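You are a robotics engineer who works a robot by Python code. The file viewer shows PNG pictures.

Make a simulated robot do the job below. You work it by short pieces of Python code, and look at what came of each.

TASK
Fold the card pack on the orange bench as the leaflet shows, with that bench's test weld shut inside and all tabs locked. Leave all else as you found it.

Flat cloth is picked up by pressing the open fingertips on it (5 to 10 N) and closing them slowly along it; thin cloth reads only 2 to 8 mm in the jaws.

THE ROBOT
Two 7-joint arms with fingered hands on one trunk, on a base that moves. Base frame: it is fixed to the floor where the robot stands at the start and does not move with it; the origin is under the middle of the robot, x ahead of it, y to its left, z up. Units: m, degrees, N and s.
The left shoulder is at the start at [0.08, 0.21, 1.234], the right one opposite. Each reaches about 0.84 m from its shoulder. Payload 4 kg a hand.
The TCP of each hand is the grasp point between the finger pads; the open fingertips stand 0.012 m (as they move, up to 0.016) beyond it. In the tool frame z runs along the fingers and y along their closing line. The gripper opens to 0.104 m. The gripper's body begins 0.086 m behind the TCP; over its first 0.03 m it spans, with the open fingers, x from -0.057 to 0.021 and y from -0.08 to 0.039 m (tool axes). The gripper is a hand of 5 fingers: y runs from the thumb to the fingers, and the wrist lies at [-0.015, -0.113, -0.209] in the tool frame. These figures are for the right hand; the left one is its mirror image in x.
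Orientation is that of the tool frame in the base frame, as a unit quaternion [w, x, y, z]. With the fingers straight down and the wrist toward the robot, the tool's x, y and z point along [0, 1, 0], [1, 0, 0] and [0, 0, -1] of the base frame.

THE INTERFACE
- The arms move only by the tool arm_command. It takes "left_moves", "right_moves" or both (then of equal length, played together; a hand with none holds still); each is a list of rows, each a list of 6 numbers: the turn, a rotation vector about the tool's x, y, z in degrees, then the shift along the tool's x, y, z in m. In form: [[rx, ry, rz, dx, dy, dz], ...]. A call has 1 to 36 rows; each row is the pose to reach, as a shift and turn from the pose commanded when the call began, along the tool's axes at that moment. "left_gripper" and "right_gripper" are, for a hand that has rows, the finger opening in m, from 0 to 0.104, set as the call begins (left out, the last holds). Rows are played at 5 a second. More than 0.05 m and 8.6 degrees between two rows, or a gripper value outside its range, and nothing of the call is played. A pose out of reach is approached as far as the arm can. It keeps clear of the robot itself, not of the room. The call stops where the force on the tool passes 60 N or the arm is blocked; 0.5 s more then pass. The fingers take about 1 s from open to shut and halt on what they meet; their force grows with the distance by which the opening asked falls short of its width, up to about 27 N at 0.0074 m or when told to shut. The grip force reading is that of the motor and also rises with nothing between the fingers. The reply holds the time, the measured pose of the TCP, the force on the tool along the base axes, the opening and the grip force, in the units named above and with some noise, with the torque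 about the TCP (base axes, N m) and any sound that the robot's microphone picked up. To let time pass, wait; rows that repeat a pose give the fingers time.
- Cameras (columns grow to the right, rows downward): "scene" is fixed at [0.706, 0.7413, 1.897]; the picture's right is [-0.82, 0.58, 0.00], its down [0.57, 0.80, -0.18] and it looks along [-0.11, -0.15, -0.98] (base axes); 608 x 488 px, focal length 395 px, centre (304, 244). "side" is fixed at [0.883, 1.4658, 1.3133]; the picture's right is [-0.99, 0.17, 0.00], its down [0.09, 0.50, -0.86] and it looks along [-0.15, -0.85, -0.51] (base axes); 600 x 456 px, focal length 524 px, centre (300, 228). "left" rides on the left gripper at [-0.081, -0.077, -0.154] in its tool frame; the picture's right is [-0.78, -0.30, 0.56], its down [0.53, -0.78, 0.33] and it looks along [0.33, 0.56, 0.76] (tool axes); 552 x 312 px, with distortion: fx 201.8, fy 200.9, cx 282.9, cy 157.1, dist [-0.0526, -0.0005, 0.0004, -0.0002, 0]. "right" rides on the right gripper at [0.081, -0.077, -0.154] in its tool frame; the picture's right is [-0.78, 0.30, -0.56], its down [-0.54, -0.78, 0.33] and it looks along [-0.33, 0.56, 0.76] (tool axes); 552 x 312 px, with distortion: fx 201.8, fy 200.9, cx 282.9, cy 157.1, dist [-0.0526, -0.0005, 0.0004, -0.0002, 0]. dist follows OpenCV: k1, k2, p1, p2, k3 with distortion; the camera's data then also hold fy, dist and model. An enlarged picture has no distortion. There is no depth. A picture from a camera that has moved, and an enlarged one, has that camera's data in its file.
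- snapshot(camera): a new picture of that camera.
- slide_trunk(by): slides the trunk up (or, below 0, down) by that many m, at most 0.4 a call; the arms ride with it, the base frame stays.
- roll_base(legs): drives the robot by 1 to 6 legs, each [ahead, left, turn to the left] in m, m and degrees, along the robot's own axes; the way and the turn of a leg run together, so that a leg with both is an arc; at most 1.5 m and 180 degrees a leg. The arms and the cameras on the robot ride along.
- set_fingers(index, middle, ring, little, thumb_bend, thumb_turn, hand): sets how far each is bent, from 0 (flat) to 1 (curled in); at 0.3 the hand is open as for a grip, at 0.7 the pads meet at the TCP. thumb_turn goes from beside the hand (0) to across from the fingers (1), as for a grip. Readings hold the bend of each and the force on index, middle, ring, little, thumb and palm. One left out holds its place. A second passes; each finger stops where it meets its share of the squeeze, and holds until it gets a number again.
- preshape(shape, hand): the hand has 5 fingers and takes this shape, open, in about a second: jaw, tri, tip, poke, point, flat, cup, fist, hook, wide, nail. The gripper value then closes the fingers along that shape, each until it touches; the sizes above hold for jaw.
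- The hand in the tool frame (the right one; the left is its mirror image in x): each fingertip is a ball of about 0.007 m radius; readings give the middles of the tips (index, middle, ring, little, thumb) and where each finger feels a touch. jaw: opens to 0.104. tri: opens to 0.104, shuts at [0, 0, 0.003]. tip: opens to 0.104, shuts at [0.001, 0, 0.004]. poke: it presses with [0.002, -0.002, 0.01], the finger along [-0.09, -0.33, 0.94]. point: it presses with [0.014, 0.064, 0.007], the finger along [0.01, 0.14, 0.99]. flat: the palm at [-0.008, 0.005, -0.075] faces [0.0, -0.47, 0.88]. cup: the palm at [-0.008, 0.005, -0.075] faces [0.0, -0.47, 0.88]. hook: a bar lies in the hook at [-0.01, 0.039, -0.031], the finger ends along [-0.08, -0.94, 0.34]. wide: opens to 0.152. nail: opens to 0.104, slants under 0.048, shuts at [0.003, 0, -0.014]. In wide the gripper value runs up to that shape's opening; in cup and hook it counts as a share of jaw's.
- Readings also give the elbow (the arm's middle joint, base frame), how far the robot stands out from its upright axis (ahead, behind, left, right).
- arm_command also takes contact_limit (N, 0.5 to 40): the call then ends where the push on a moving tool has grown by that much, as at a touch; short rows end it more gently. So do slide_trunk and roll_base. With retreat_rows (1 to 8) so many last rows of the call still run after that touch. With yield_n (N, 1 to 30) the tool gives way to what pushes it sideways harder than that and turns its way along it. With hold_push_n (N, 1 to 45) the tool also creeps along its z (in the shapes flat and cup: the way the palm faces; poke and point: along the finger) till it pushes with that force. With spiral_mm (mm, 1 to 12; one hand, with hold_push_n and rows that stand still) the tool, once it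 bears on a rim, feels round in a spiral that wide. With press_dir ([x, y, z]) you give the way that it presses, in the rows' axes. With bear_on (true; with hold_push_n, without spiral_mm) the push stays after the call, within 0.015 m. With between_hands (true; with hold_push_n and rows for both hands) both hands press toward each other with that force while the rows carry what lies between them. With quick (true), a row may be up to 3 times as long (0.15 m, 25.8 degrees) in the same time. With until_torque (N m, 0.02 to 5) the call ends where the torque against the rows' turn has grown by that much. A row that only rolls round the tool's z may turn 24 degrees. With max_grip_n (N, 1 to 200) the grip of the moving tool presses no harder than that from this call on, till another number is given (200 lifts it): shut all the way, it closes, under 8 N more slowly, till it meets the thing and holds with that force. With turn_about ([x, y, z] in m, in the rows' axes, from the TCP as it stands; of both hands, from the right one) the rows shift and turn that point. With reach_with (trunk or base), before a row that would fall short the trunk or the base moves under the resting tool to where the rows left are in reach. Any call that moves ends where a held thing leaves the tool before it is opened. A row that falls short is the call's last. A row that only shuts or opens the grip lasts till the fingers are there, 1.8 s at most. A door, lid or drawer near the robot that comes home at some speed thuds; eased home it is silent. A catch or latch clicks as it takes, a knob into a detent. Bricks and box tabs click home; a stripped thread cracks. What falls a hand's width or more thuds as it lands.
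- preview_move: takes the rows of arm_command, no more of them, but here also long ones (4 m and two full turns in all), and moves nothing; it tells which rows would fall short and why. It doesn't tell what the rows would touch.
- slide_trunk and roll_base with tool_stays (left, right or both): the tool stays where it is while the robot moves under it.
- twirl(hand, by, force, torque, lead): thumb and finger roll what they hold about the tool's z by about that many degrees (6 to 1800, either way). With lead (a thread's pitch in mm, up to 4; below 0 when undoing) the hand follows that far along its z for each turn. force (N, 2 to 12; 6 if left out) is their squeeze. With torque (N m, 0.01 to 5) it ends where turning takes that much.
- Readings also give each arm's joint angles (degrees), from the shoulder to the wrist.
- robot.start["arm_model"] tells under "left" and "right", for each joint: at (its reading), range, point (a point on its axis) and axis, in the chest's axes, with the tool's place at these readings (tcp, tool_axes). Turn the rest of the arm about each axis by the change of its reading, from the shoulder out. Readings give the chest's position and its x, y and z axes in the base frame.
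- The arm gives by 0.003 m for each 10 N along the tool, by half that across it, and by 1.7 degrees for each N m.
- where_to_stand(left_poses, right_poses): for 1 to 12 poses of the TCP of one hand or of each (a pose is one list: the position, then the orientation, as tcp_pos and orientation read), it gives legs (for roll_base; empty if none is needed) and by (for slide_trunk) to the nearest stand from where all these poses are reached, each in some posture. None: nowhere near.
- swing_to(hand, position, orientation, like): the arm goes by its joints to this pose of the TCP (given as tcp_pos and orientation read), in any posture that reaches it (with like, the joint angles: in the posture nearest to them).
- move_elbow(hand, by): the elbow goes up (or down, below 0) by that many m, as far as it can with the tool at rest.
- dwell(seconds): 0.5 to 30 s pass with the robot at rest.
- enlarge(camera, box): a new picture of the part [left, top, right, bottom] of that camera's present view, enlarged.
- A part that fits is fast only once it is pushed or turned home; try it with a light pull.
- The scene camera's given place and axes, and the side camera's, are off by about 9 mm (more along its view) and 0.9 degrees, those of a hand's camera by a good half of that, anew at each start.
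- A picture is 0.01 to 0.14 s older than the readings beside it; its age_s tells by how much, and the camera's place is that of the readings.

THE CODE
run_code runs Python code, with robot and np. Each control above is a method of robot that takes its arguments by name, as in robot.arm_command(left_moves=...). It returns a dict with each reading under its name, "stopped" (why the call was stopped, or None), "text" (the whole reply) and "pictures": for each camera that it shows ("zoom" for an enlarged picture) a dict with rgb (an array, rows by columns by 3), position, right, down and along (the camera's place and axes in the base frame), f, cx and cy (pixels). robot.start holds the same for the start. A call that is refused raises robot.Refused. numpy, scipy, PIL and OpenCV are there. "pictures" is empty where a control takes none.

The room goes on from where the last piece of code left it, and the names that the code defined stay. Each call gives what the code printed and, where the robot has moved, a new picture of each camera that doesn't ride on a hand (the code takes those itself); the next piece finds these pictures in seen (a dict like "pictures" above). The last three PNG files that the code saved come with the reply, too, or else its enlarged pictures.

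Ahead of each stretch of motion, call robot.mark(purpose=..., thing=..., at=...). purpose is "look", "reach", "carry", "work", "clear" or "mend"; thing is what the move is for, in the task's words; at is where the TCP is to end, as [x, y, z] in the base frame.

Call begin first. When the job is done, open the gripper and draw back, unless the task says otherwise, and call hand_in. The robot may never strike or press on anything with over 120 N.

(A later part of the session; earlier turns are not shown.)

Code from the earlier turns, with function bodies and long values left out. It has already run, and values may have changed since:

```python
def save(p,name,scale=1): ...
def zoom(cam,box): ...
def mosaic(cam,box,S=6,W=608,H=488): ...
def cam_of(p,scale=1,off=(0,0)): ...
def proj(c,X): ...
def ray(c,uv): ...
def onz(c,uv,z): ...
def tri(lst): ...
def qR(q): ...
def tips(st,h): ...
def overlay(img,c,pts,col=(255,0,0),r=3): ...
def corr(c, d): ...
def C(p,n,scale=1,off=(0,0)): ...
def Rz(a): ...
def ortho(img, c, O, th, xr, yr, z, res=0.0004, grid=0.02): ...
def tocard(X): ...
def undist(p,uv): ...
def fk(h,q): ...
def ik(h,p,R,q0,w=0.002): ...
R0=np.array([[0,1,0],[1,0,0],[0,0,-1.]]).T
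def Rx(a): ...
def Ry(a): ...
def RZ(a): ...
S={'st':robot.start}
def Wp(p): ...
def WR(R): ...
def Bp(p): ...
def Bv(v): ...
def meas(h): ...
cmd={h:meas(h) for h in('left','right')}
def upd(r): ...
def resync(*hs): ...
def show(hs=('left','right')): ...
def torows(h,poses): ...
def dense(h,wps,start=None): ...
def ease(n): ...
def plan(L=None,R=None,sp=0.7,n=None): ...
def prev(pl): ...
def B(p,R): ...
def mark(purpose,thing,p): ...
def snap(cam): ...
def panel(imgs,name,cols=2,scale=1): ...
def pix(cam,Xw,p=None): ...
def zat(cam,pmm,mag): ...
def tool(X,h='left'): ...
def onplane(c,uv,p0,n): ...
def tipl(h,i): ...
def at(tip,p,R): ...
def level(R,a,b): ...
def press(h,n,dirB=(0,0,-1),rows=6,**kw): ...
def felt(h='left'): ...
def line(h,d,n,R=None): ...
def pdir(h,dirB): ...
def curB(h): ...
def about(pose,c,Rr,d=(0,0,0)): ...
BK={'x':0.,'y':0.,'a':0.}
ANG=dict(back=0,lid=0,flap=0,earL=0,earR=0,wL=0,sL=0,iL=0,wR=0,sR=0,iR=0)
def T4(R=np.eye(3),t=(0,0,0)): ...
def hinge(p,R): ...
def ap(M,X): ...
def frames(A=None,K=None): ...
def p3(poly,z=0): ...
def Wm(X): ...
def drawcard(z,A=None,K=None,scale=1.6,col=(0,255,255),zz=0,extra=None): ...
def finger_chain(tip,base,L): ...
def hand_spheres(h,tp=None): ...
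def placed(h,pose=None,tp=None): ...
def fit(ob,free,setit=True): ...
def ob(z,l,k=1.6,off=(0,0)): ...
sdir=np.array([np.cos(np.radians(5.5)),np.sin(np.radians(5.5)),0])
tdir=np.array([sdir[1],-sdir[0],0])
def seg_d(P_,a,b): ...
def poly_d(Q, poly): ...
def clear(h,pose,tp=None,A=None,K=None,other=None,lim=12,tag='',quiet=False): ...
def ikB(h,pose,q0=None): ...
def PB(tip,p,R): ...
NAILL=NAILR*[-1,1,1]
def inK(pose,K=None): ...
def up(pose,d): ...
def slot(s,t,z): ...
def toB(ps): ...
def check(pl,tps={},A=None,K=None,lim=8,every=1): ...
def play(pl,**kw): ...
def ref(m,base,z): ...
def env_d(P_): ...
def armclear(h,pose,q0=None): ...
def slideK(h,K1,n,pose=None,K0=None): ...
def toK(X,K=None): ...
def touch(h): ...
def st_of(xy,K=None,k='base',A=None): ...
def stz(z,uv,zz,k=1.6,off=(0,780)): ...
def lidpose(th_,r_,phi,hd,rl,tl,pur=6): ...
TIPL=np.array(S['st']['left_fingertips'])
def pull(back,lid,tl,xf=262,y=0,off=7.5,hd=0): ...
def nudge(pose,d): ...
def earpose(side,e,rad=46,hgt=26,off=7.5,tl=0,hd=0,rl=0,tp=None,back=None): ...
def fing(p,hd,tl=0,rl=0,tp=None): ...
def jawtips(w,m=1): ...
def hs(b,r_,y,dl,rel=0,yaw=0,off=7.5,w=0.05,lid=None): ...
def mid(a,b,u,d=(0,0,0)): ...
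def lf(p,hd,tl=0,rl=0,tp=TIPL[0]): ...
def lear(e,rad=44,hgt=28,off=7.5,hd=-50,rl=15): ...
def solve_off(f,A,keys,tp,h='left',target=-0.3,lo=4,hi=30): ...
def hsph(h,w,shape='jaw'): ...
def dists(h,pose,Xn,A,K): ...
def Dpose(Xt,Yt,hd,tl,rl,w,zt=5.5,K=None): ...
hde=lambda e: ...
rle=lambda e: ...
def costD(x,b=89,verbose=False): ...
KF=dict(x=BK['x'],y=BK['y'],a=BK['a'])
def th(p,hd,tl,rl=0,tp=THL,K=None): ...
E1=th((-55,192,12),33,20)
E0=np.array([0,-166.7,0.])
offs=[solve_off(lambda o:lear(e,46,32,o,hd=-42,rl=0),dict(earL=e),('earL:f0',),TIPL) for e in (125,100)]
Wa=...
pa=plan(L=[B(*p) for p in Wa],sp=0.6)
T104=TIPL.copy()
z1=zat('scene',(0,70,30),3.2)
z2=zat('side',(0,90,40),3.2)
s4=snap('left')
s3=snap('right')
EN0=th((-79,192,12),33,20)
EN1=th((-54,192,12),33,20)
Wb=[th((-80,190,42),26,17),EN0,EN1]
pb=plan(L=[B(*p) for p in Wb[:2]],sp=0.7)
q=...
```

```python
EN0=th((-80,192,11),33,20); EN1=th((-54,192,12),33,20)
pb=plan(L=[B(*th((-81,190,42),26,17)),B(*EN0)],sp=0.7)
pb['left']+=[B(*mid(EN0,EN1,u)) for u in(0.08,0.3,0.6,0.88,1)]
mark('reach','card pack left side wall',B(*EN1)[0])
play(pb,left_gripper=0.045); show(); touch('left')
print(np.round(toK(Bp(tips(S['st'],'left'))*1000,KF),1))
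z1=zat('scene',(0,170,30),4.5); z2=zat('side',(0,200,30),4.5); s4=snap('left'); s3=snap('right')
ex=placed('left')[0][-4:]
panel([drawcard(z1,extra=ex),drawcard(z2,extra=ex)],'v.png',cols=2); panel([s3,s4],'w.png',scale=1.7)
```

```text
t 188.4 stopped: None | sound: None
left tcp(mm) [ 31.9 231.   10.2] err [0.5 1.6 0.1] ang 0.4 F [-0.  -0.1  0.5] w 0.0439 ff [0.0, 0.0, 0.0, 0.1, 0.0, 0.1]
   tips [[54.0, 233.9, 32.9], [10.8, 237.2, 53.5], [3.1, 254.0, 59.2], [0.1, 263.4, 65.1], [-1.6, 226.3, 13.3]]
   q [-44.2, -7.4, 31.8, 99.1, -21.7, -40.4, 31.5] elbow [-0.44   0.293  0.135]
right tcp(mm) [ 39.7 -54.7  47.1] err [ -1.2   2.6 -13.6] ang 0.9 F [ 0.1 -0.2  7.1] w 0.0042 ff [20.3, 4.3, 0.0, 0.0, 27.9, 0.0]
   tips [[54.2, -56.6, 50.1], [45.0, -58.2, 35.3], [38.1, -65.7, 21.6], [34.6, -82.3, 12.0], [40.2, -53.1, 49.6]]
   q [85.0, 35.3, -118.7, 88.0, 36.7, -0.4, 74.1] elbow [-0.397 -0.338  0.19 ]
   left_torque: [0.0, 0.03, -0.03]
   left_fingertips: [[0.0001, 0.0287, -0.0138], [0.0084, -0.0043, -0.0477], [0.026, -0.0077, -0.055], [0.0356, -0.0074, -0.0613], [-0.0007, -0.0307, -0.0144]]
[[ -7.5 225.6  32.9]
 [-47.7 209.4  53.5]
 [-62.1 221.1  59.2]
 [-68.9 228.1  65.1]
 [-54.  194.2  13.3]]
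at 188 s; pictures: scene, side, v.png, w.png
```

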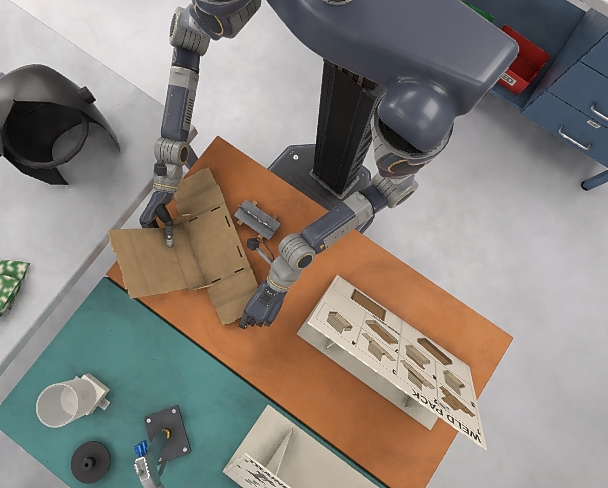

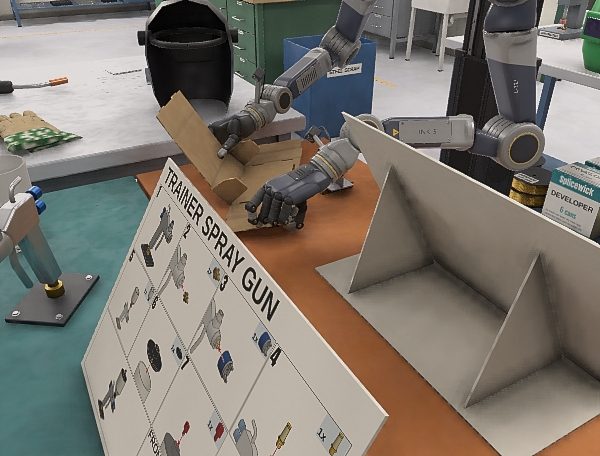

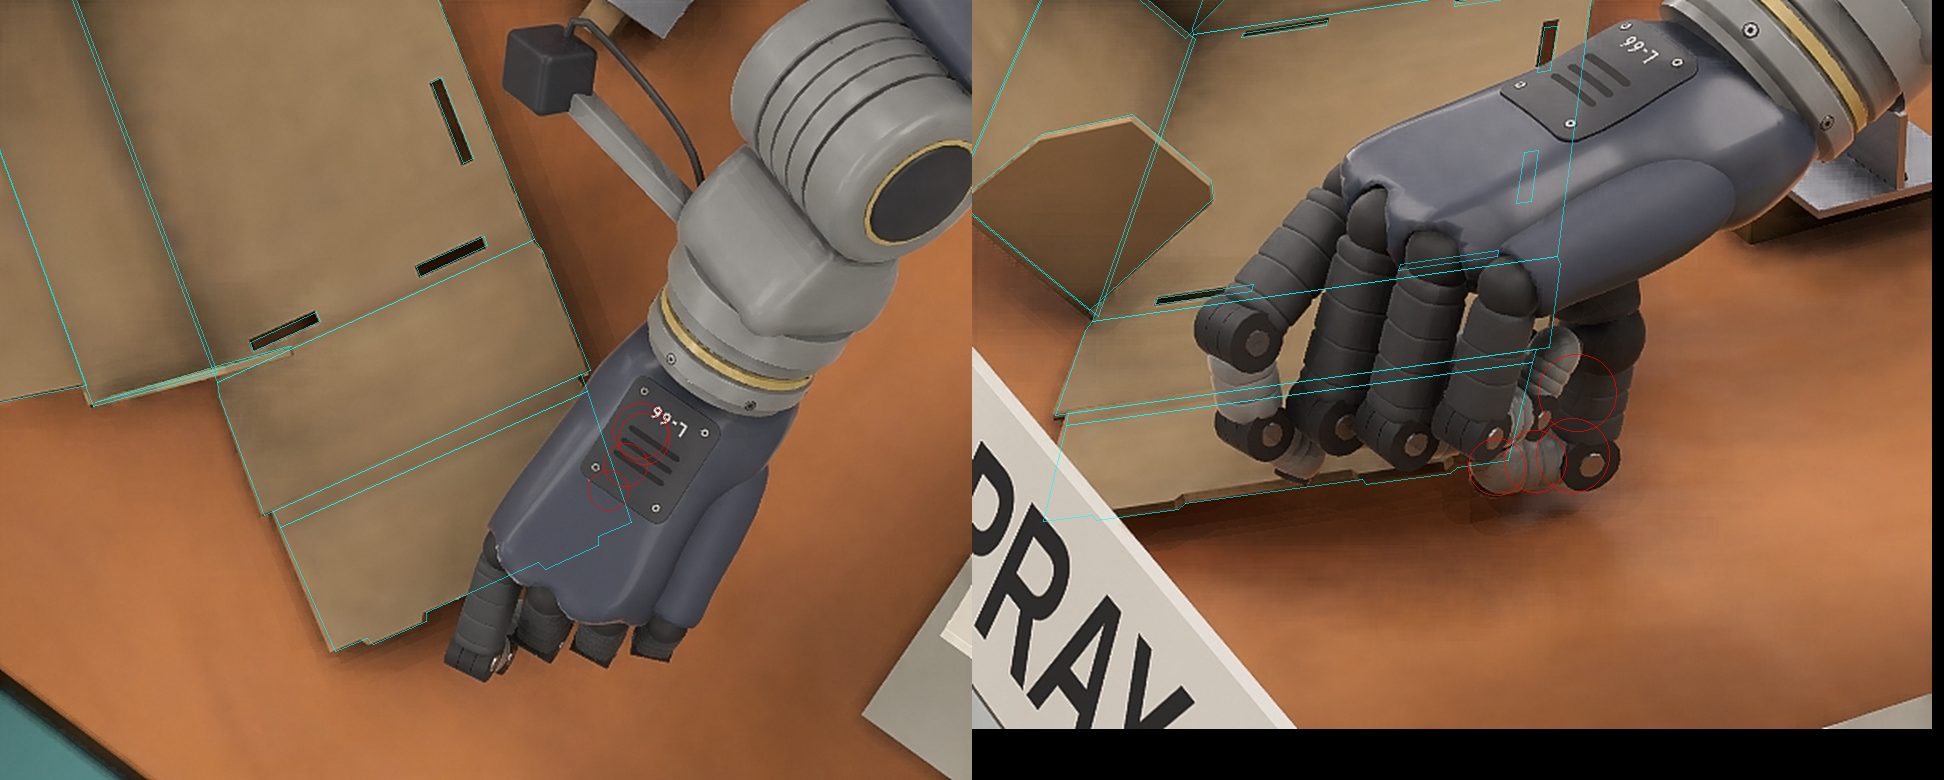

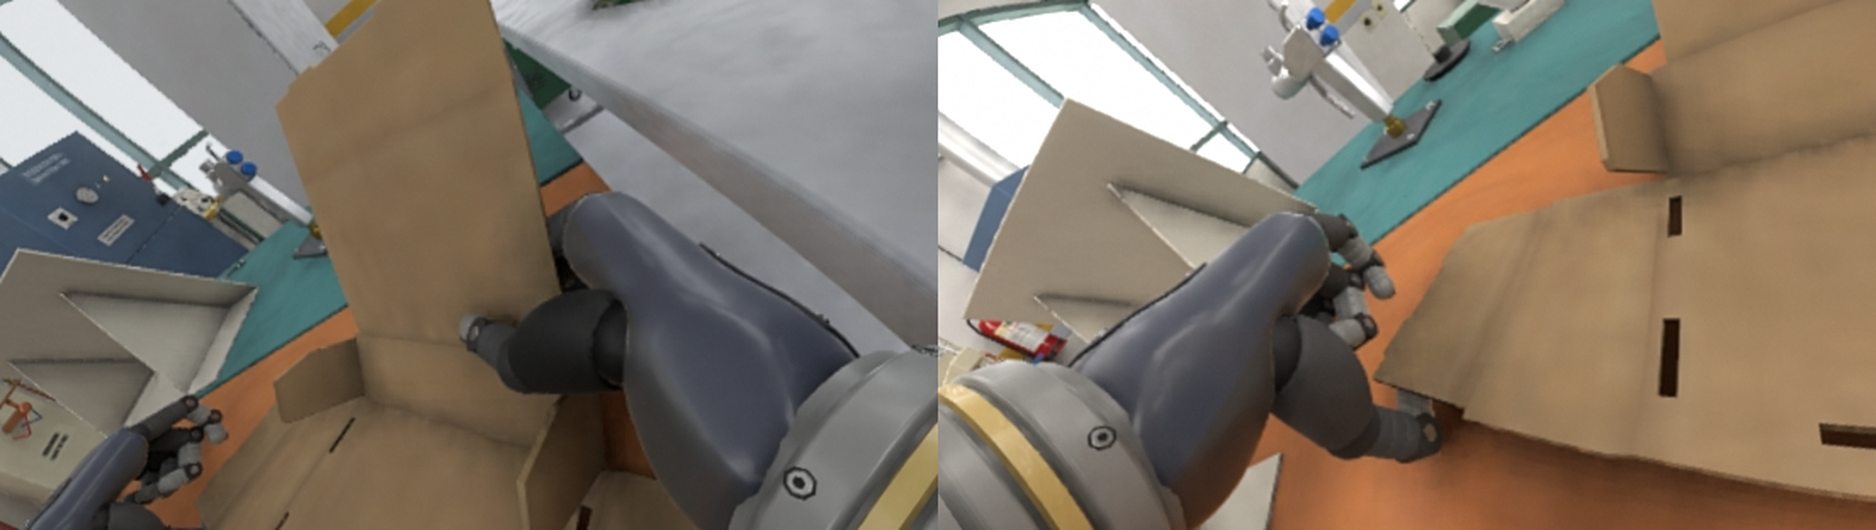

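```python
p_,R_=meas('right'); Fr=np.array(S['st']['right_ft_force']); cmd['right']=(p_-Fr*0.0005,cmd['right'][1])
cR=curB('right'); print(toK(cR[0],KF))
KT=dict(BK); AT=dict(ANG)
def ix(p,hd,tl,rl,w,K=None): return inK(PB(jawtips(w)[0]*1000,p,RZ(hd)@Ry(-tl)@Rx(rl)@R0),K or KF)
states=[(KT,dict(back=53.6,lid=13.7)),({**KT,'ry':8},dict(back=55,lid=6)),({**KT,'ry':0},dict(back=52,lid=6))]
def chk(pl,w,sts=states,lim=6,h='right',tp=None):
    for K_,A_ in sts: check(pl,{h:jawtips(w) if tp is None else tp},A=A_,K=K_,lim=lim)
Q1=ix((141,-62,57),0,-2,66,0.04); Q2=ix((137,-104,62),0,4,56,0.04)
pl1=plan(R=[B(*Q1),B(*Q2)],sp=0.55); chk({'right':pl1['right'][1:]},0.04)
print(armclear('right',Q2), toK(Q2[0],KF))
for tl in(10,13,16):
  for w in(0.09,0.1):
    DE=Dpose(-8,-77,-8,tl,40,w); print(tl,w,np.round(toK(DE[0]+DE[1]@jawtips(w)[0]*1000,KF)),clear('right',DE,jawtips(w),A=states[2][1],K=states[2][0],lim=8,quiet=True),armclear('right',DE))
```

```text
[107.5264 -39.2817  43.5088]
rows 5 [('r earR:thumb', (-3.3, 1)), ('r earR:thtip', (-1.9, 2)), ('r slab:palm', (2.9, 2))]
rows 5 [('r earR:thumb', (-2.4, 1)), ('r earR:thtip', (-0.5, 2)), ('r slab:palm', (2.9, 2))]
rows 5 [('r earR:thumb', (0.4, 1)), ('r earR:thtip', (1.1, 2)), ('r slab:palm', (2.9, 2))]
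(array([ 102.,   38., -124.,   99.,   27.,  -11.,   70.]), np.float64(0.0), array([-451., -346.,  202.]), array([-178., -229.,  154.]), {}) [ 110.2394 -110.5035   57.6339]
10 0.09 [ 94. -87.  27.] {'bench:thtip': 1.7, 'bench:f3tip': 5.9, 'bench:f2tip': 5.2, 'base:thtip': -1.3, 'back:f1': 6.5, 'back:f1tip': 3.4, 'back:f0tip': -6.9, 'back:f0': -1.5, 'lid:f0tip': 3.1, 'lid:f0': 4.3, 'earR:f1': 5.5, 'earR:f1tip': 3.5, 'earR:f0tip': -4.4, 'earR:f0': -8.0} (array([ 103.,   32., -147.,  106.,  -41.,  -44.,  120.]), np.float64(0.0), array([-445., -323.,  184.]), array([-235., -111.,  146.]), {})
10 0.1 [104. -88.  28.] {'bench:thtip': 1.7, 'bench:f3tip': 7.7, 'bench:f2tip': 6.9, 'base:thtip': -1.3, 'back:f0tip': -5.2, 'back:f0': -5.1, 'lid:f0tip': -0.5, 'lid:f0': 1.8, 'earR:f0tip': -3.4, 'earR:f0': -7.9} (array([ 106.,   31., -147.,  106.,  -39.,  -42.,  117.]), np.float64(0.0), array([-452., -315.,  180.]), array([-231., -114.,  147.]), {})
13 0.09 [ 93. -87.  32.] {'bench:thtip': 1.7, 'base:thtip': -1.3, 'back:f1': 6.1, 'back:f1tip': -0.1, 'back:f0tip': -7.0, 'back:f0': 3.1, 'lid:f0tip': 1.6, 'lid:f0': 6.2, 'earR:f1': 4.7, 'earR:f1tip': 0.5, 'earR:f0tip': -4.4, 'earR:f0': -8.0} (array([  98.,   34., -147.,  106.,  -46.,  -47.,  127.]), np.float64(0.0), array([-431., -335.,  189.]), array([-241., -107.,  141.]), {})
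13 0.1 [103. -88.  34.] {'bench:thtip': 1.7, 'base:thtip': -1.3, 'back:f1': 7.7, 'back:f1tip': 5.3, 'back:f0tip': -7.3, 'back:f0': -0.3, 'lid:f0tip': -2.6, 'lid:f0': 3.6, 'earR:f1': 6.8, 'earR:f1tip': 5.2, 'earR:f0tip': -4.7, 'earR:f0': -4.5} (array([ 102.,   32., -147.,  105.,  -46.,  -45.,  124.]), np.float64(0.0), array([-440., -327.,  185.]), array([-237., -110.,  142.]), {})
16 0.09 [ 92. -86.  37.] {'bench:thtip': 1.7, 'base:thtip': -1.3, 'back:f1': 6.4, 'back:f1tip': -2.9, 'back:f0tip': -4.1, 'back:f0': 7.9, 'lid:f0tip': 0.2, 'earR:f1': 4.6, 'earR:f1tip': -3.2, 'earR:f0tip': -4.3, 'earR:f0': -5.3} (array([  93.,   36., -147.,  105.,  -51.,  -51.,  133.]), np.float64(0.0), array([-414., -346.,  196.]), array([-247., -103.,  136.]), {})
16 0.1 [101. -88.  40.] {'bench:thtip': 1.7, 'base:thtip': -1.3, 'back:f1': 7.6, 'back:f1tip': 2.0, 'back:f0tip': -5.7, 'back:f0': 5.2, 'lid:f0tip': -6.7, 'lid:f0': 6.9, 'earR:f1': 6.9, 'earR:f1tip': 2.3, 'earR:f0tip': -1.9, 'earR:f0': -1.3} (array([  96.,   34., -147.,  105.,  -50.,  -49.,  130.]), np.float64(0.0), array([-425., -339.,  191.]), array([-243., -106.,  137.]), {})
at 188 s; pictures: none, as the robot has not moved
```

```python
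def tiptips(w,m=1):
    t=np.array([[0,w/2+0.007,0.0038],[-0.0084,-0.0043,-0.0477],[-0.0252,-0.007,-0.0556],[-0.0362,-0.0085,-0.0624],[0,-w/2-0.008,0.003]]); return t*[m,1,1]
_ht={}
def tsph(w):
    k=round(w,3)
    if k not in _ht: _ht[k]=hand_spheres('right',tiptips(k))
    return _ht[k]
def Dt(Xt,Yt,hd,tl,rl,w,zt=5.5,K=None):
    return inK(PB(tiptips(w)[4]*1000,(Xt,Yt,zt),RZ(hd)@Ry(-tl)@Rx(rl)@R0),K or KF)
def aim(T,I,rl,K=None):
    d=np.array(I,float)-np.array(T,float); L=np.linalg.norm(d); w=(L-15)/1000
    return Dt(T[0],T[1],np.degrees(np.arctan2(d[1],d[0])),np.degrees(np.arcsin(d[2]/L)),rl,w,T[2],K),w
def wallpt(b,r_,y,off=7): return ap(frames(dict(back=b),dict(x=0,y=0,a=0))['back'],(66.5+r_,y,-2.7-off))
T_=(-10,-76,5.5)
for b,r_,off in((53,40,15),(53,34,13),(53,40,7),(65,42,7),(76,44,7),(87,44,7),(87,38,7)):
    for rl in(35,45,55):
        P_,w=aim(T_,wallpt(b,r_,-87,off),rl)
        c=clear('right',P_,tiptips(w),A=dict(back=b,lid=5),K=KF,lim=4,quiet=True,other=placed('left')[0]); c.pop('base:thtip',0); c.pop('bench:thtip',0)
        q,e,el,wr,o_=armclear('right',P_)
        print(b,r_,off,rl,round(w,3),c,q,e,wr[2],o_)
```

```text
53 40 15 35 0.1 {'back:f0tip': 0.6, 'back:f0': -7.7, 'lid:f0': 1.8, 'earR:f0tip': 2.8, 'earR:f0': -7.9} [ 107.   27. -144.  107.  -28.  -45.  101.] 0.0 162.0 {}
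53 40 15 45 0.1 {'back:f0tip': 1.0, 'back:f0': -6.8, 'earR:f0tip': 2.7, 'earR:f0': -5.5} [ 107.   33. -146.  104.  -38.  -32.  121.] 0.0 136.0 {}
53 40 15 55 0.1 {'back:f0tip': 1.5, 'back:f0': -4.7, 'earR:f0tip': 3.0, 'earR:f0': -4.2, 'wR:f3': 2.1, 'sR:f3': 3.4} [ 107.   36. -147.   99.  -63.  -23.  153.] 0.1 107.0 {}
53 34 13 35 0.095 {'back:f0tip': -0.4, 'back:f0': -7.7, 'earR:f0tip': 1.8, 'earR:f0': -7.4} [ 106.   27. -143.  107.  -26.  -45.  101.] 0.0 164.0 {}
53 34 13 45 0.095 {'back:f0tip': -0.0, 'back:f0': -6.7, 'earR:f0tip': 1.7, 'earR:f0': -5.5} [ 107.   33. -146.  104.  -36.  -33.  119.] 0.0 138.0 {}
53 34 13 55 0.095 {'bench:f3': 3.3, 'back:f0tip': 0.5, 'back:f0': -4.4, 'earR:f0tip': 2.0, 'earR:f0': -4.1, 'wR:f3': -0.2, 'sR:f3': 1.4} [ 106.   36. -147.   99.  -60.  -24.  151.] 0.1 108.0 {}
53 40 7 35 0.095 {'back:f0tip': -6.7, 'back:f0': -4.4, 'lid:f0tip': 3.0, 'lid:f0': 1.5, 'earR:f0tip': -2.8, 'earR:f0': -7.7} [ 107.   28. -147.  107.  -35.  -46.  106.] 0.0 157.0 {}
53 40 7 45 0.095 {'back:f0tip': -6.3, 'back:f0': -5.3, 'lid:f0tip': 3.9, 'lid:f0': 3.7, 'earR:f0tip': -3.6, 'earR:f0': -8.0} [ 103.   34. -147.  104.  -47.  -36.  130.] 0.0 132.0 {}
53 40 7 55 0.095 {'back:f0tip': -5.7, 'back:f0': -4.9, 'earR:f0tip': -3.8, 'earR:f0': -6.6} [  93.   41. -147.   99.  -68.  -35.  165.] 0.1 103.0 {}
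65 42 7 35 0.091 {'back:f0tip': -5.6, 'back:f0': -6.6, 'lid:f0tip': -0.0, 'lid:f0': -1.2, 'earR:f0tip': -2.4, 'earR:f0': -7.0} [  99.   31. -147.  106.  -45.  -50.  117.] 0.0 149.0 {}
65 42 7 45 0.091 {'back:f0tip': -5.3, 'back:f0': -6.9, 'lid:f0tip': 1.1, 'lid:f0': 1.3, 'earR:f0tip': -3.0, 'earR:f0': -8.0} [  91.   39. -147.  103.  -55.  -46.  143.] 0.0 125.0 {}
65 42 7 55 0.091 {'back:f0tip': -4.8, 'back:f0': -5.1, 'lid:f0tip': 2.3, 'lid:f0': 3.8, 'earR:f0tip': -3.1, 'earR:f0': -6.4} [  84.   44. -147.   98.  -68.  -44.  168.] 5.6 100.0 {}
76 44 7 35 0.087 {'back:f0tip': -4.4, 'back:f0': -5.0, 'lid:f0tip': -2.0, 'lid:f0': -1.4, 'earR:f0tip': -1.6, 'earR:f0': -3.0} [  90.   34. -147.  105.  -51.  -57.  126.] 0.0 141.0 {}
76 44 7 45 0.087 {'back:f0tip': -4.2, 'back:f0': -6.1, 'lid:f0tip': -0.7, 'lid:f0': 1.1, 'earR:f0tip': -2.1, 'earR:f0': -4.3} [  72.   46. -147.  102.  -54.  -62.  155.] 1.8 118.0 {}
76 44 7 55 0.087 {'back:f0tip': -3.8, 'back:f0': -5.0, 'lid:f0tip': 0.6, 'lid:f0': 3.2, 'earR:f0tip': -2.2, 'earR:f0': -5.2} [  82.   44. -147.   97.  110.   48.  -12.] 12.2 96.0 {}
87 44 7 35 0.08 {'back:f0tip': -2.8, 'back:f0': -2.9, 'lid:f0tip': -1.4, 'lid:f0': -1.1, 'earR:f0tip': -0.3, 'earR:f0': -0.6} [  82.   36. -147.  104.  -54.  -65.  133.] 0.0 133.0 {}
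87 44 7 45 0.08 {'back:f0tip': -2.6, 'back:f0': -3.9, 'lid:f0tip': -0.3, 'lid:f0': 1.4, 'earR:f0tip': -0.7, 'earR:f0': -1.6} [  67.   46. -147.  102.  -54.  -68.  155.] 6.5 115.0 {}
87 44 7 55 0.08 {'back:f0tip': -2.4, 'back:f0': -3.7, 'lid:f0tip': 0.9, 'lid:f0': 3.6, 'earR:f0tip': -0.9, 'earR:f0': -2.3} [  79.   43. -147.   97.  110.   52.  -13.] 18.4 93.0 {}
87 38 7 35 0.078 {'back:f0tip': -2.1, 'back:f0': -5.0, 'lid:f0tip': 2.9, 'lid:f0': -0.5, 'earR:f0tip': 0.2, 'earR:f0': -3.5} [  87.   34. -147.  105.  -51.  -60.  129.] 0.0 140.0 {}
87 38 7 45 0.078 {'back:f0tip': -2.0, 'back:f0': -4.6, 'lid:f0tip': 3.9, 'lid:f0': 2.0, 'earR:f0tip': -0.2, 'earR:f0': -3.3} [  69.   46. -147.  102.  -53.  -65.  155.] 3.6 118.0 {}
87 38 7 55 0.078 {'back:f0tip': -1.8, 'back:f0': -3.1, 'earR:f0tip': -0.3, 'earR:f0': -2.6} [  80.   44. -147.   98.  -68.  -50.  167.] 15.2 98.0 {}
at 188 s; pictures: none, as the robot has not moved
```

```python
X,n=tsph(0.06)
for f in('f1','f2','f3'): print(f,[np.round(x).tolist() for x,a in zip(X,n) if a.startswith(f)][3:])
XL,nL=placed('left'); sel=[i for i,a in enumerate(nL) if a[:2] in('f0','f1','f2','f3')]
z2=zat('side',(20,235,50),6); im=drawcard(z2,extra=XL[sel],scale=2.2); im.save('v.png')
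def Hp(x,y,hd,rl=0,w=0.06,z=9.0,tl=0,K=None): return inK((np.array([x,y,z],float),RZ(hd)@Ry(-tl)@Rx(rl)@R0),K or KF)
for hd in(45,60,75,90):
  for x,y in((10,-100),(16,-104),(4,-104)):
    P_=Hp(x,y,hd); c=clear('right',P_,tiptips(0.06),A=dict(back=87,lid=6),K=KF,lim=7,quiet=True); c={k:v for k,v in c.items() if not k.startswith('bench')}
    print(hd,x,y,c,np.round(toK(P_[0]+tiptips(0.06)[[0,4]]*1000@P_[1].T,KF)).tolist())
  print(armclear('right',P_))
```

```text
f1 [[-8.0, 30.0, -42.0, 9.0], [-8.0, 31.0, -31.0, 9.0], [-8.0, 22.0, -32.0, 8.0], [-8.0, 13.0, -32.0, 8.0], [-8.0, 3.0, -32.0, 8.0], [-8.0, -0.0, -40.0, 7.0], [-8.0, -4.0, -48.0, 7.0]]
f2 [[-26.0, 24.0, -45.0, 9.0], [-26.0, 25.0, -35.0, 9.0], [-26.0, 16.0, -36.0, 8.0], [-26.0, 7.0, -38.0, 8.0], [-26.0, -2.0, -39.0, 8.0], [-25.0, -4.0, -48.0, 7.0], [-25.0, -7.0, -56.0, 7.0]]
f3 [[-41.0, 18.0, -55.0, 9.0], [-40.0, 19.0, -46.0, 9.0], [-39.0, 12.0, -47.0, 8.0], [-39.0, 5.0, -47.0, 8.0], [-38.0, -2.0, -48.0, 8.0], [-37.0, -5.0, -55.0, 7.0], [-36.0, -8.0, -62.0, 7.0]]
45 10 -100 {'base:f0tip': -1.8, 'earR:f2': -4.1, 'earR:f1': -6.3, 'earR:f1tip': 6.2, 'wR:thtip': -1.3} [[36.0, -74.0, 5.0], [-17.0, -127.0, 6.0]]
45 16 -104 {'base:f0tip': -1.8, 'earR:f2': -0.4, 'earR:f1': -8.0, 'wR:thtip': -1.3} [[42.0, -78.0, 5.0], [-11.0, -131.0, 6.0]]
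45 4 -104 {'base:f0tip': -1.8, 'earR:f2': 0.1, 'earR:f1': -8.0, 'wR:thtip': -1.3} [[30.0, -78.0, 5.0], [-23.0, -131.0, 6.0]]
(array([  65.,   53., -124.,  112.,   12.,  -55.,   58.]), np.float64(0.0), array([-304., -390.,  260.]), array([-184., -117.,  218.]), {})
60 10 -100 {'base:f0tip': -1.8, 'lid:palm': 2.8, 'earR:f2': -7.3, 'earR:f1': -8.0, 'earR:f1tip': 4.4, 'earR:f3': 0.5, 'wR:thtip': -1.3} [[29.0, -68.0, 5.0], [-9.0, -133.0, 6.0]]
60 16 -104 {'base:f0tip': -1.8, 'back:f3': 5.9, 'lid:palm': 4.6, 'earR:f2': -9.0, 'earR:f1': -6.2, 'earR:f1tip': 6.7, 'earR:f3': 3.6, 'wR:thtip': -1.3} [[34.0, -72.0, 5.0], [-3.0, -137.0, 6.0]]
60 4 -104 {'base:f0tip': -1.8, 'earR:f2': -9.0, 'earR:f1': -5.7, 'earR:f3': 4.2, 'wR:thtip': -1.3} [[23.0, -72.0, 5.0], [-15.0, -137.0, 6.0]]
(array([  60.,   65., -127.,  110.,   22.,  -40.,   50.]), np.float64(0.0), array([-271., -407.,  315.]), array([-168., -142.,  218.]), {})
75 10 -100 {'base:f0tip': -1.8, 'back:f3': 5.7, 'lid:palm': -5.3, 'lid:f3': 4.5, 'earR:f2': -6.3, 'earR:f1': -5.6, 'earR:f1tip': 2.6, 'earR:f3': -2.8, 'wR:thtip': -1.3} [[20.0, -64.0, 5.0], [0.0, -137.0, 6.0]]
75 16 -104 {'base:f0tip': -1.8, 'back:f3': 0.1, 'lid:palm': -6.9, 'lid:f3': 3.0, 'earR:f2': -8.0, 'earR:f1': -8.0, 'earR:f1tip': 4.7, 'earR:f3': -3.1, 'wR:thtip': -1.3, 'sR:thtip': 5.5} [[26.0, -68.0, 5.0], [6.0, -141.0, 6.0]]
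75 4 -104 {'base:f0tip': -1.8, 'lid:palm': 1.8, 'earR:f2': -8.0, 'earR:f1': -7.8, 'earR:f3': -2.8, 'wR:thtip': -1.3, 'sR:thtip': 5.5} [[14.0, -68.0, 5.0], [-6.0, -141.0, 6.0]]
(array([  51.,   79., -133.,  106.,   30.,  -22.,   47.]), np.float64(0.0), array([-220., -400.,  386.]), array([-145., -162.,  218.]), {'helmet': 31})
90 10 -100 {'base:f0tip': -1.8, 'lid:palm': -2.5, 'lid:f3': 2.8, 'earR:f2': -8.0, 'earR:f1': -6.3, 'earR:f1tip': 0.9, 'earR:f3': -0.8, 'earR:f2tip': 4.4, 'wR:thtip': -1.3} [[10.0, -63.0, 5.0], [10.0, -138.0, 6.0]]
90 16 -104 {'base:f0tip': -1.8, 'back:f3': 3.3, 'lid:palm': -8.5, 'lid:f3': -3.0, 'earR:f2': -6.9, 'earR:f1': -6.9, 'earR:f1tip': 2.6, 'earR:f3': -1.3, 'wR:thtip': -1.3, 'sR:thtip': 4.4} [[16.0, -67.0, 5.0], [16.0, -142.0, 6.0]]
90 4 -104 {'base:f0tip': -1.8, 'lid:palm': 3.5, 'earR:f2': -6.4, 'earR:f1': -6.4, 'earR:f1tip': 5.7, 'earR:f3': -1.1, 'wR:thtip': -1.3, 'sR:thtip': 4.4} [[4.0, -67.0, 5.0], [4.0, -142.0, 6.0]]
(array([  40.,   90., -142.,  102.,   24.,   -3.,   56.]), np.float64(0.0), array([-172., -361.,  449.]), array([-119., -175.,  218.]), {'helmet': 18})
at 188 s; pictures: v.png
```

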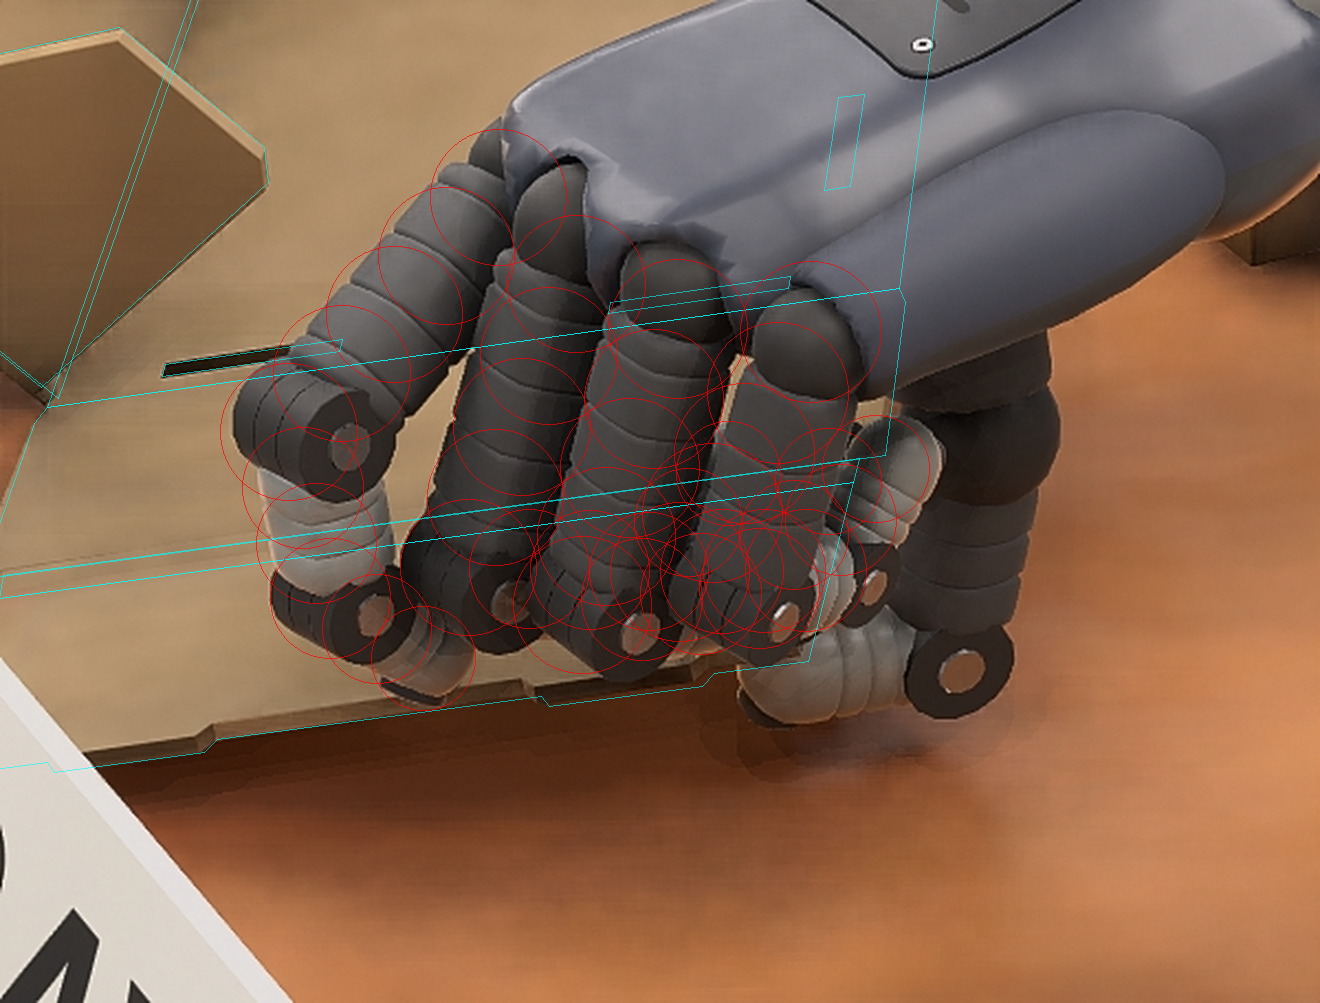

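```python
w=0.026
Q1=ix((135,-48,66),0,-2,68,w); Q2=ix((143,-82,80),0,0,60,w); Q3=ix((132,-112,90),8,0,42,w); Q4=Hp(66,-122,30,rl=12,z=94)
pl1=plan(R=[B(*q_) for q_ in(Q1,Q2,Q3,Q4)],sp=0.6); chk({'right':pl1['right'][1:]},w,lim=8)
for K_,A_ in states: clear('right',Q4,tiptips(0.104),A=A_,K=K_,lim=20)
q=None
for p in pl1['right'][::2]:
    q,e,el,wr,o_=armclear('right',toB(p),q); print(q,e,el,wr,o_)
prev(pl1)
```

```text
rows 15 [('r lid:f0tip', (-2.1, 2)), ('r lid:f0', (-0.5, 0)), ('r lid:f1tip', (6.3, 1))]
rows 15 [('r lid:f0tip', (-2.8, 2)), ('r lid:f0', (-1.4, 0)), ('r lid:f1tip', (6.8, 1))]
rows 15 [('r lid:f0tip', (7.2, 2)), ('r lid:f0', (7.8, 0)), ('r lid:thtip', (7.9, 0))]
 {'lid:f0tip': 13.0}
 {'lid:f0tip': 13.1}
 {'lid:f0tip': 4.2, 'lid:f0': 17.2}
[  87.   34. -118.   89.   36.   -3.   73.] 0.0 [-402. -336.  187.] [-144. -196.  121.] {'slab': 34}
[  93.   37. -117.   97.   34.  -11.   73.] 0.0 [-421. -347.  197.] [-152. -219.  158.] {}
[  90.   45. -115.  102.   35.  -20.   72.] 0.0 [-414. -378.  225.] [-150. -237.  195.] {}
[  87.   52. -113.  106.   36.  -28.   71.] 0.0 [-402. -401.  252.] [-148. -241.  227.] {}
[  83.   57. -112.  109.   36.  -34.   70.] 0.0 [-382. -415.  273.] [-144. -232.  249.] {}
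[  79.   62. -111.  111.   36.  -39.   68.] 0.0 [-360. -425.  294.] [-143. -219.  267.] {}
[  74.   66. -111.  114.   36.  -45.   66.] 0.0 [-335. -429.  312.] [-142. -201.  283.] {}
[  69.   68. -111.  115.   35.  -51.   65.] 0.0 [-311. -428.  325.] [-143. -180.  294.] {}
every row is in reach
right fingertips at the last pose, as now bent (base frame): [[0.828, 0.321, 0.898], [0.825, 0.304, 0.894], [0.828, 0.288, 0.895], [0.837, 0.273, 0.904], [0.816, 0.315, 0.899]]
at 188 s; pictures: scene, side
```

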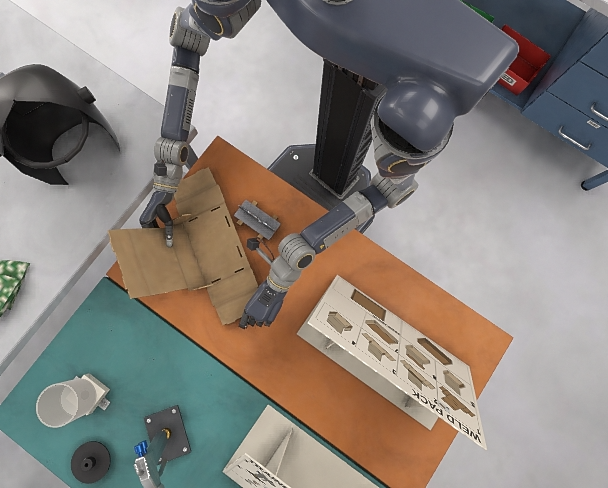

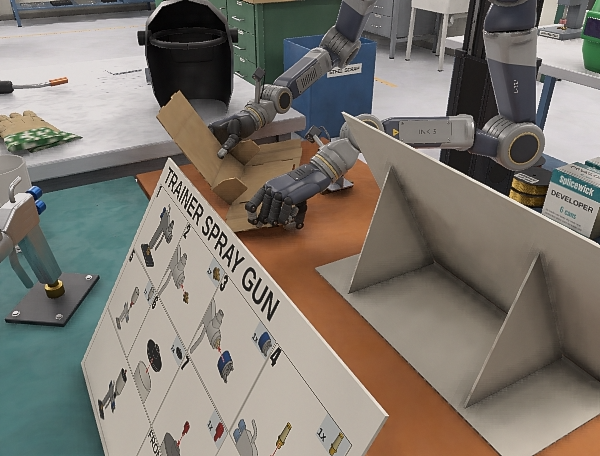

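```python
w=0.03
Q0=(cR[0]+np.array([0,0,4.]),cR[1])
Q1=ix((141,-50,65),0,-2,68,w); Q2=ix((149,-84,80),0,0,60,w); Q3=ix((134,-113,90),8,0,42,w); Q4=Hp(54,-120,32,rl=10,z=94)
pl1=plan(R=[B(*q_) for q_ in(Q0,Q1,Q2,Q3,Q4)],sp=0.62); pl1['right']=[B(*Q0)]+pl1['right']
chk({'right':pl1['right'][1:]},w,lim=8)
mark('mend','card pack (new hold: right ear and base)',B(*Q4)[0])
play(pl1,right_gripper=w)
r=upd(robot.preshape(shape='tip',hand='right')); show(); touch('right'); touch('left')
z1=zat('scene',(0,20,30),2.8); z2=zat('side',(0,40,40),2.8); s4=snap('left'); s3=snap('right')
panel([drawcard(z1),drawcard(z2)],'v.png',cols=2); panel([s3,s4],'w.png',scale=1.7)
```

```text
rows 16 [('r lid:f0', (-3.0, 0)), ('r lid:f0tip', (2.1, 0)), ('r earR:thumb', (6.4, 0))]
rows 16 [('r lid:f0', (-3.7, 0)), ('r lid:f0tip', (1.8, 3)), ('r earR:thumb', (7.2, 0))]
rows 16 [('r lid:f0', (4.7, 0)), ('r lid:thtip', (5.5, 1))]
t 193.6 stopped: None | sound: None
left tcp(mm) [ 31.6 230.7  10.5] err [0.2 1.3 0.4] ang 0.4 F [-0.3 -0.8  0. ] w 0.0439 ff [0.0, 0.0, 0.1, 0.0, 0.0, 0.0]
   tips [[53.7, 233.5, 33.2], [10.5, 236.9, 53.8], [2.8, 253.7, 59.5], [-0.2, 263.0, 65.4], [-1.9, 226.0, 13.6]]
   q [-44.2, -7.6, 31.6, 99.4, -21.8, -40.5, 31.6] elbow [-0.439  0.291  0.134]
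right tcp(mm) [ -44.3 -105.6   95.5] err [-0.2 -2.4  1.5] ang 0.2 F [ 0.  -0.4  0.7] w 0.0929 ff [0.1, 0.0, 0.0, 0.0, 0.1, 0.0]
   tips [[13.0, -99.7, 94.2], [-46.4, -122.3, 136.5], [-48.1, -139.7, 140.6], [-48.7, -152.7, 146.6], [-102.3, -111.0, 93.3]]
   q [67.5, 69.7, -111.9, 118.6, 33.1, -53.8, 66.0] elbow [-0.304 -0.427  0.329]
   right_torque: [0.02, 0.04, 0.0]
   right_fingertips: [[0.0, 0.0576, 0.0014], [-0.0091, -0.0037, -0.0433], [-0.0253, -0.007, -0.0503], [-0.037, -0.0089, -0.0584], [-0.0001, -0.0583, 0.002]]
   left_torque: [-0.02, 0.0, 0.01]
   left_fingertips: [[0.0001, 0.0287, -0.0138], [0.0084, -0.0043, -0.0477], [0.026, -0.0077, -0.055], [0.0356, -0.0074, -0.0613], [-0.0007, -0.0307, -0.0144]]
at 196 s; pictures: scene, side, v.png, w.png
```

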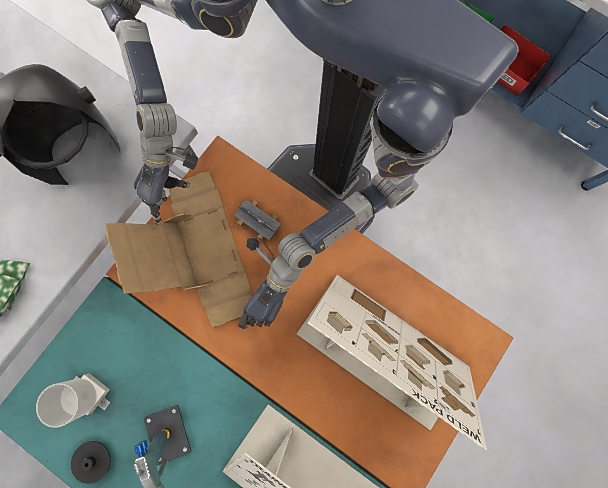

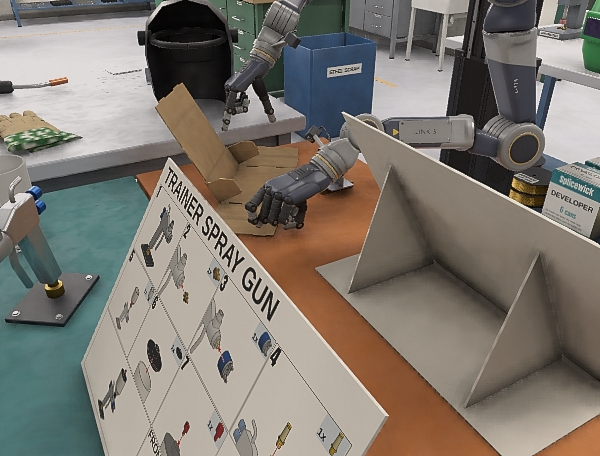

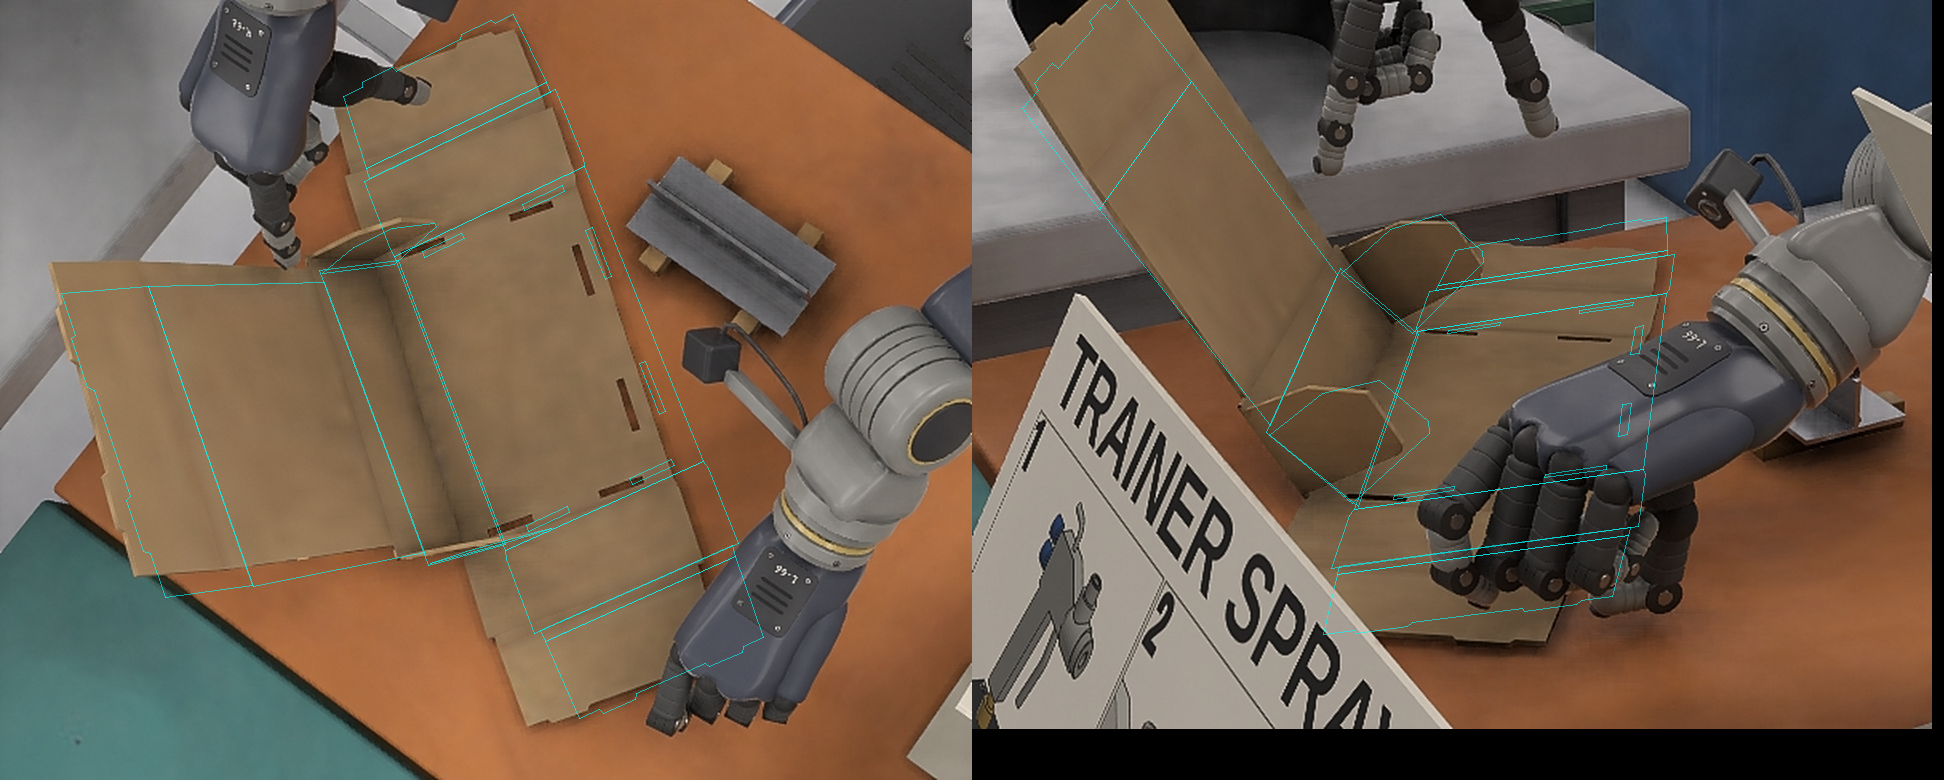

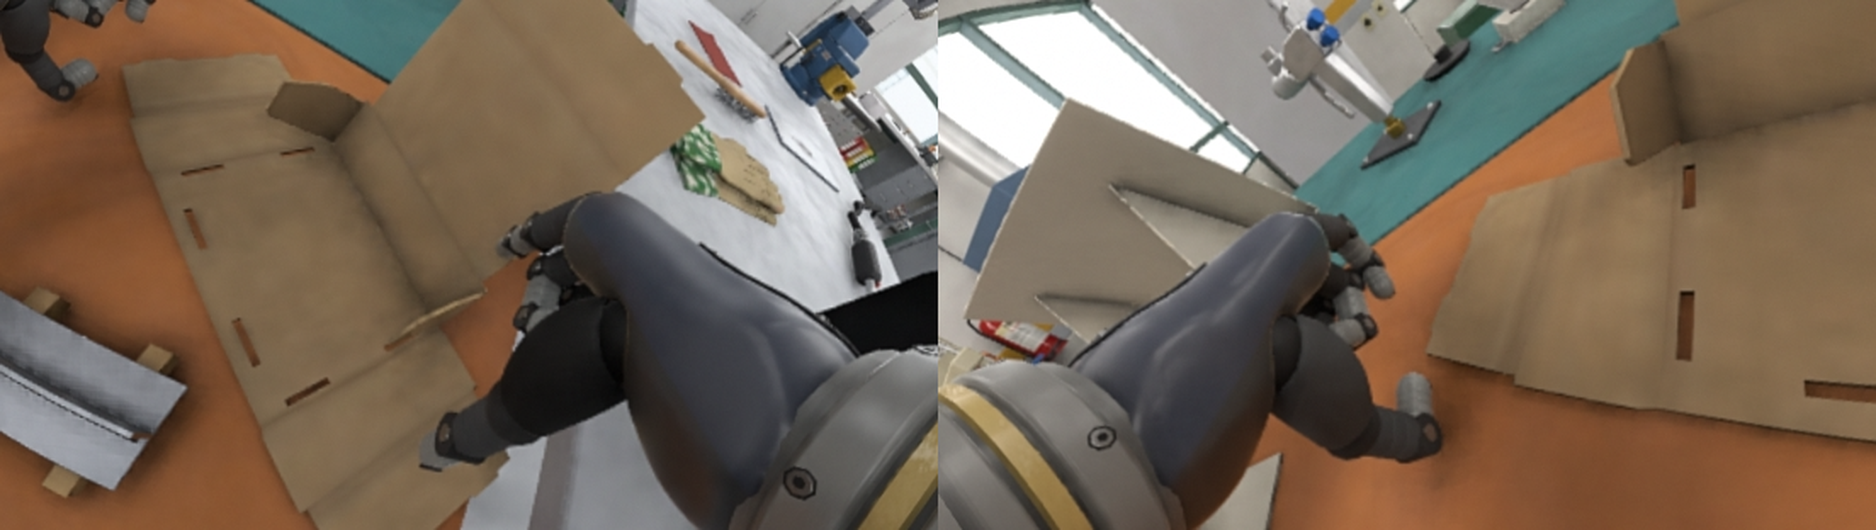

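```python
BK.update(ry=0,rx=0)
o=ob(z1,[((531,210),'base',(-35,-92)),((584,269),'base',(-54.4,-45)),((628,404),'base',(-54.4,45)),((510,524),'base',(35,92)),((621,486),'base',(-35,92)),((52,263),'flap',(291,-84.2)),((136,575),'flap',(291,84.2)),((391,547),'lid',(119.5,87.3)),((435,224),'earR',(73.5,-157,-1.3)),((399,219),'earR',(101.6,-157,-1.3))])
o+=ob(z2,[((1584,338),'base',(-35,-92)),((1018,68),'flap',(291,84.2)),((1365,391),'earL',(101.6,157,-1.3)),((1309,387),'earL',(114.7,132.6,-1.3))],off=(972,0))
fit(o,['x','y','a','back','lid','earL','earR'])
KF=dict(x=BK['x'],y=BK['y'],a=BK['a'])
print(np.round(toK(Bp(tips(S['st'],'right'))*1000),1),np.round(toK(Bp(tips(S['st'],'left'))*1000),1))
z3=zat('scene',(-20,-90,40),6); z4=zat('side',(-20,-90,50),6)
panel([drawcard(z3),drawcard(z4)],'v.png',cols=2)
```

```text
{'x': np.float64(-24.0), 'y': np.float64(16.4), 'a': np.float64(-29.6), 'back': np.float64(58.7), 'lid': np.float64(1.4), 'earL': np.float64(80.9), 'earR': np.float64(93.3)} res [-0.1  0.2 -0.4  0.2 -0.1  0.2  0.4  1.1  0.1  0.6 -0.9 -1.4  0.8 -0.1  2.3 -1.2 -0.7 -0.8  0.   0.9  0.2 -0.3 -0.6 -0.   0.5 -0.1 -1.3 -0.1]
[[  89.6  -82.7   94.2]
 [  49.  -131.7  136.5]
 [  56.2 -147.6  140.6]
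 [  62.1 -159.3  146.6]
 [  -5.2 -149.4   93.3]] [[ -39.5  227.2   33.2]
 [ -78.8  208.8   53.8]
 [ -93.8  219.6   59.5]
 [-101.   226.3   65.4]
 [ -84.2  193.2   13.6]]
at 199 s; pictures: v.png
```

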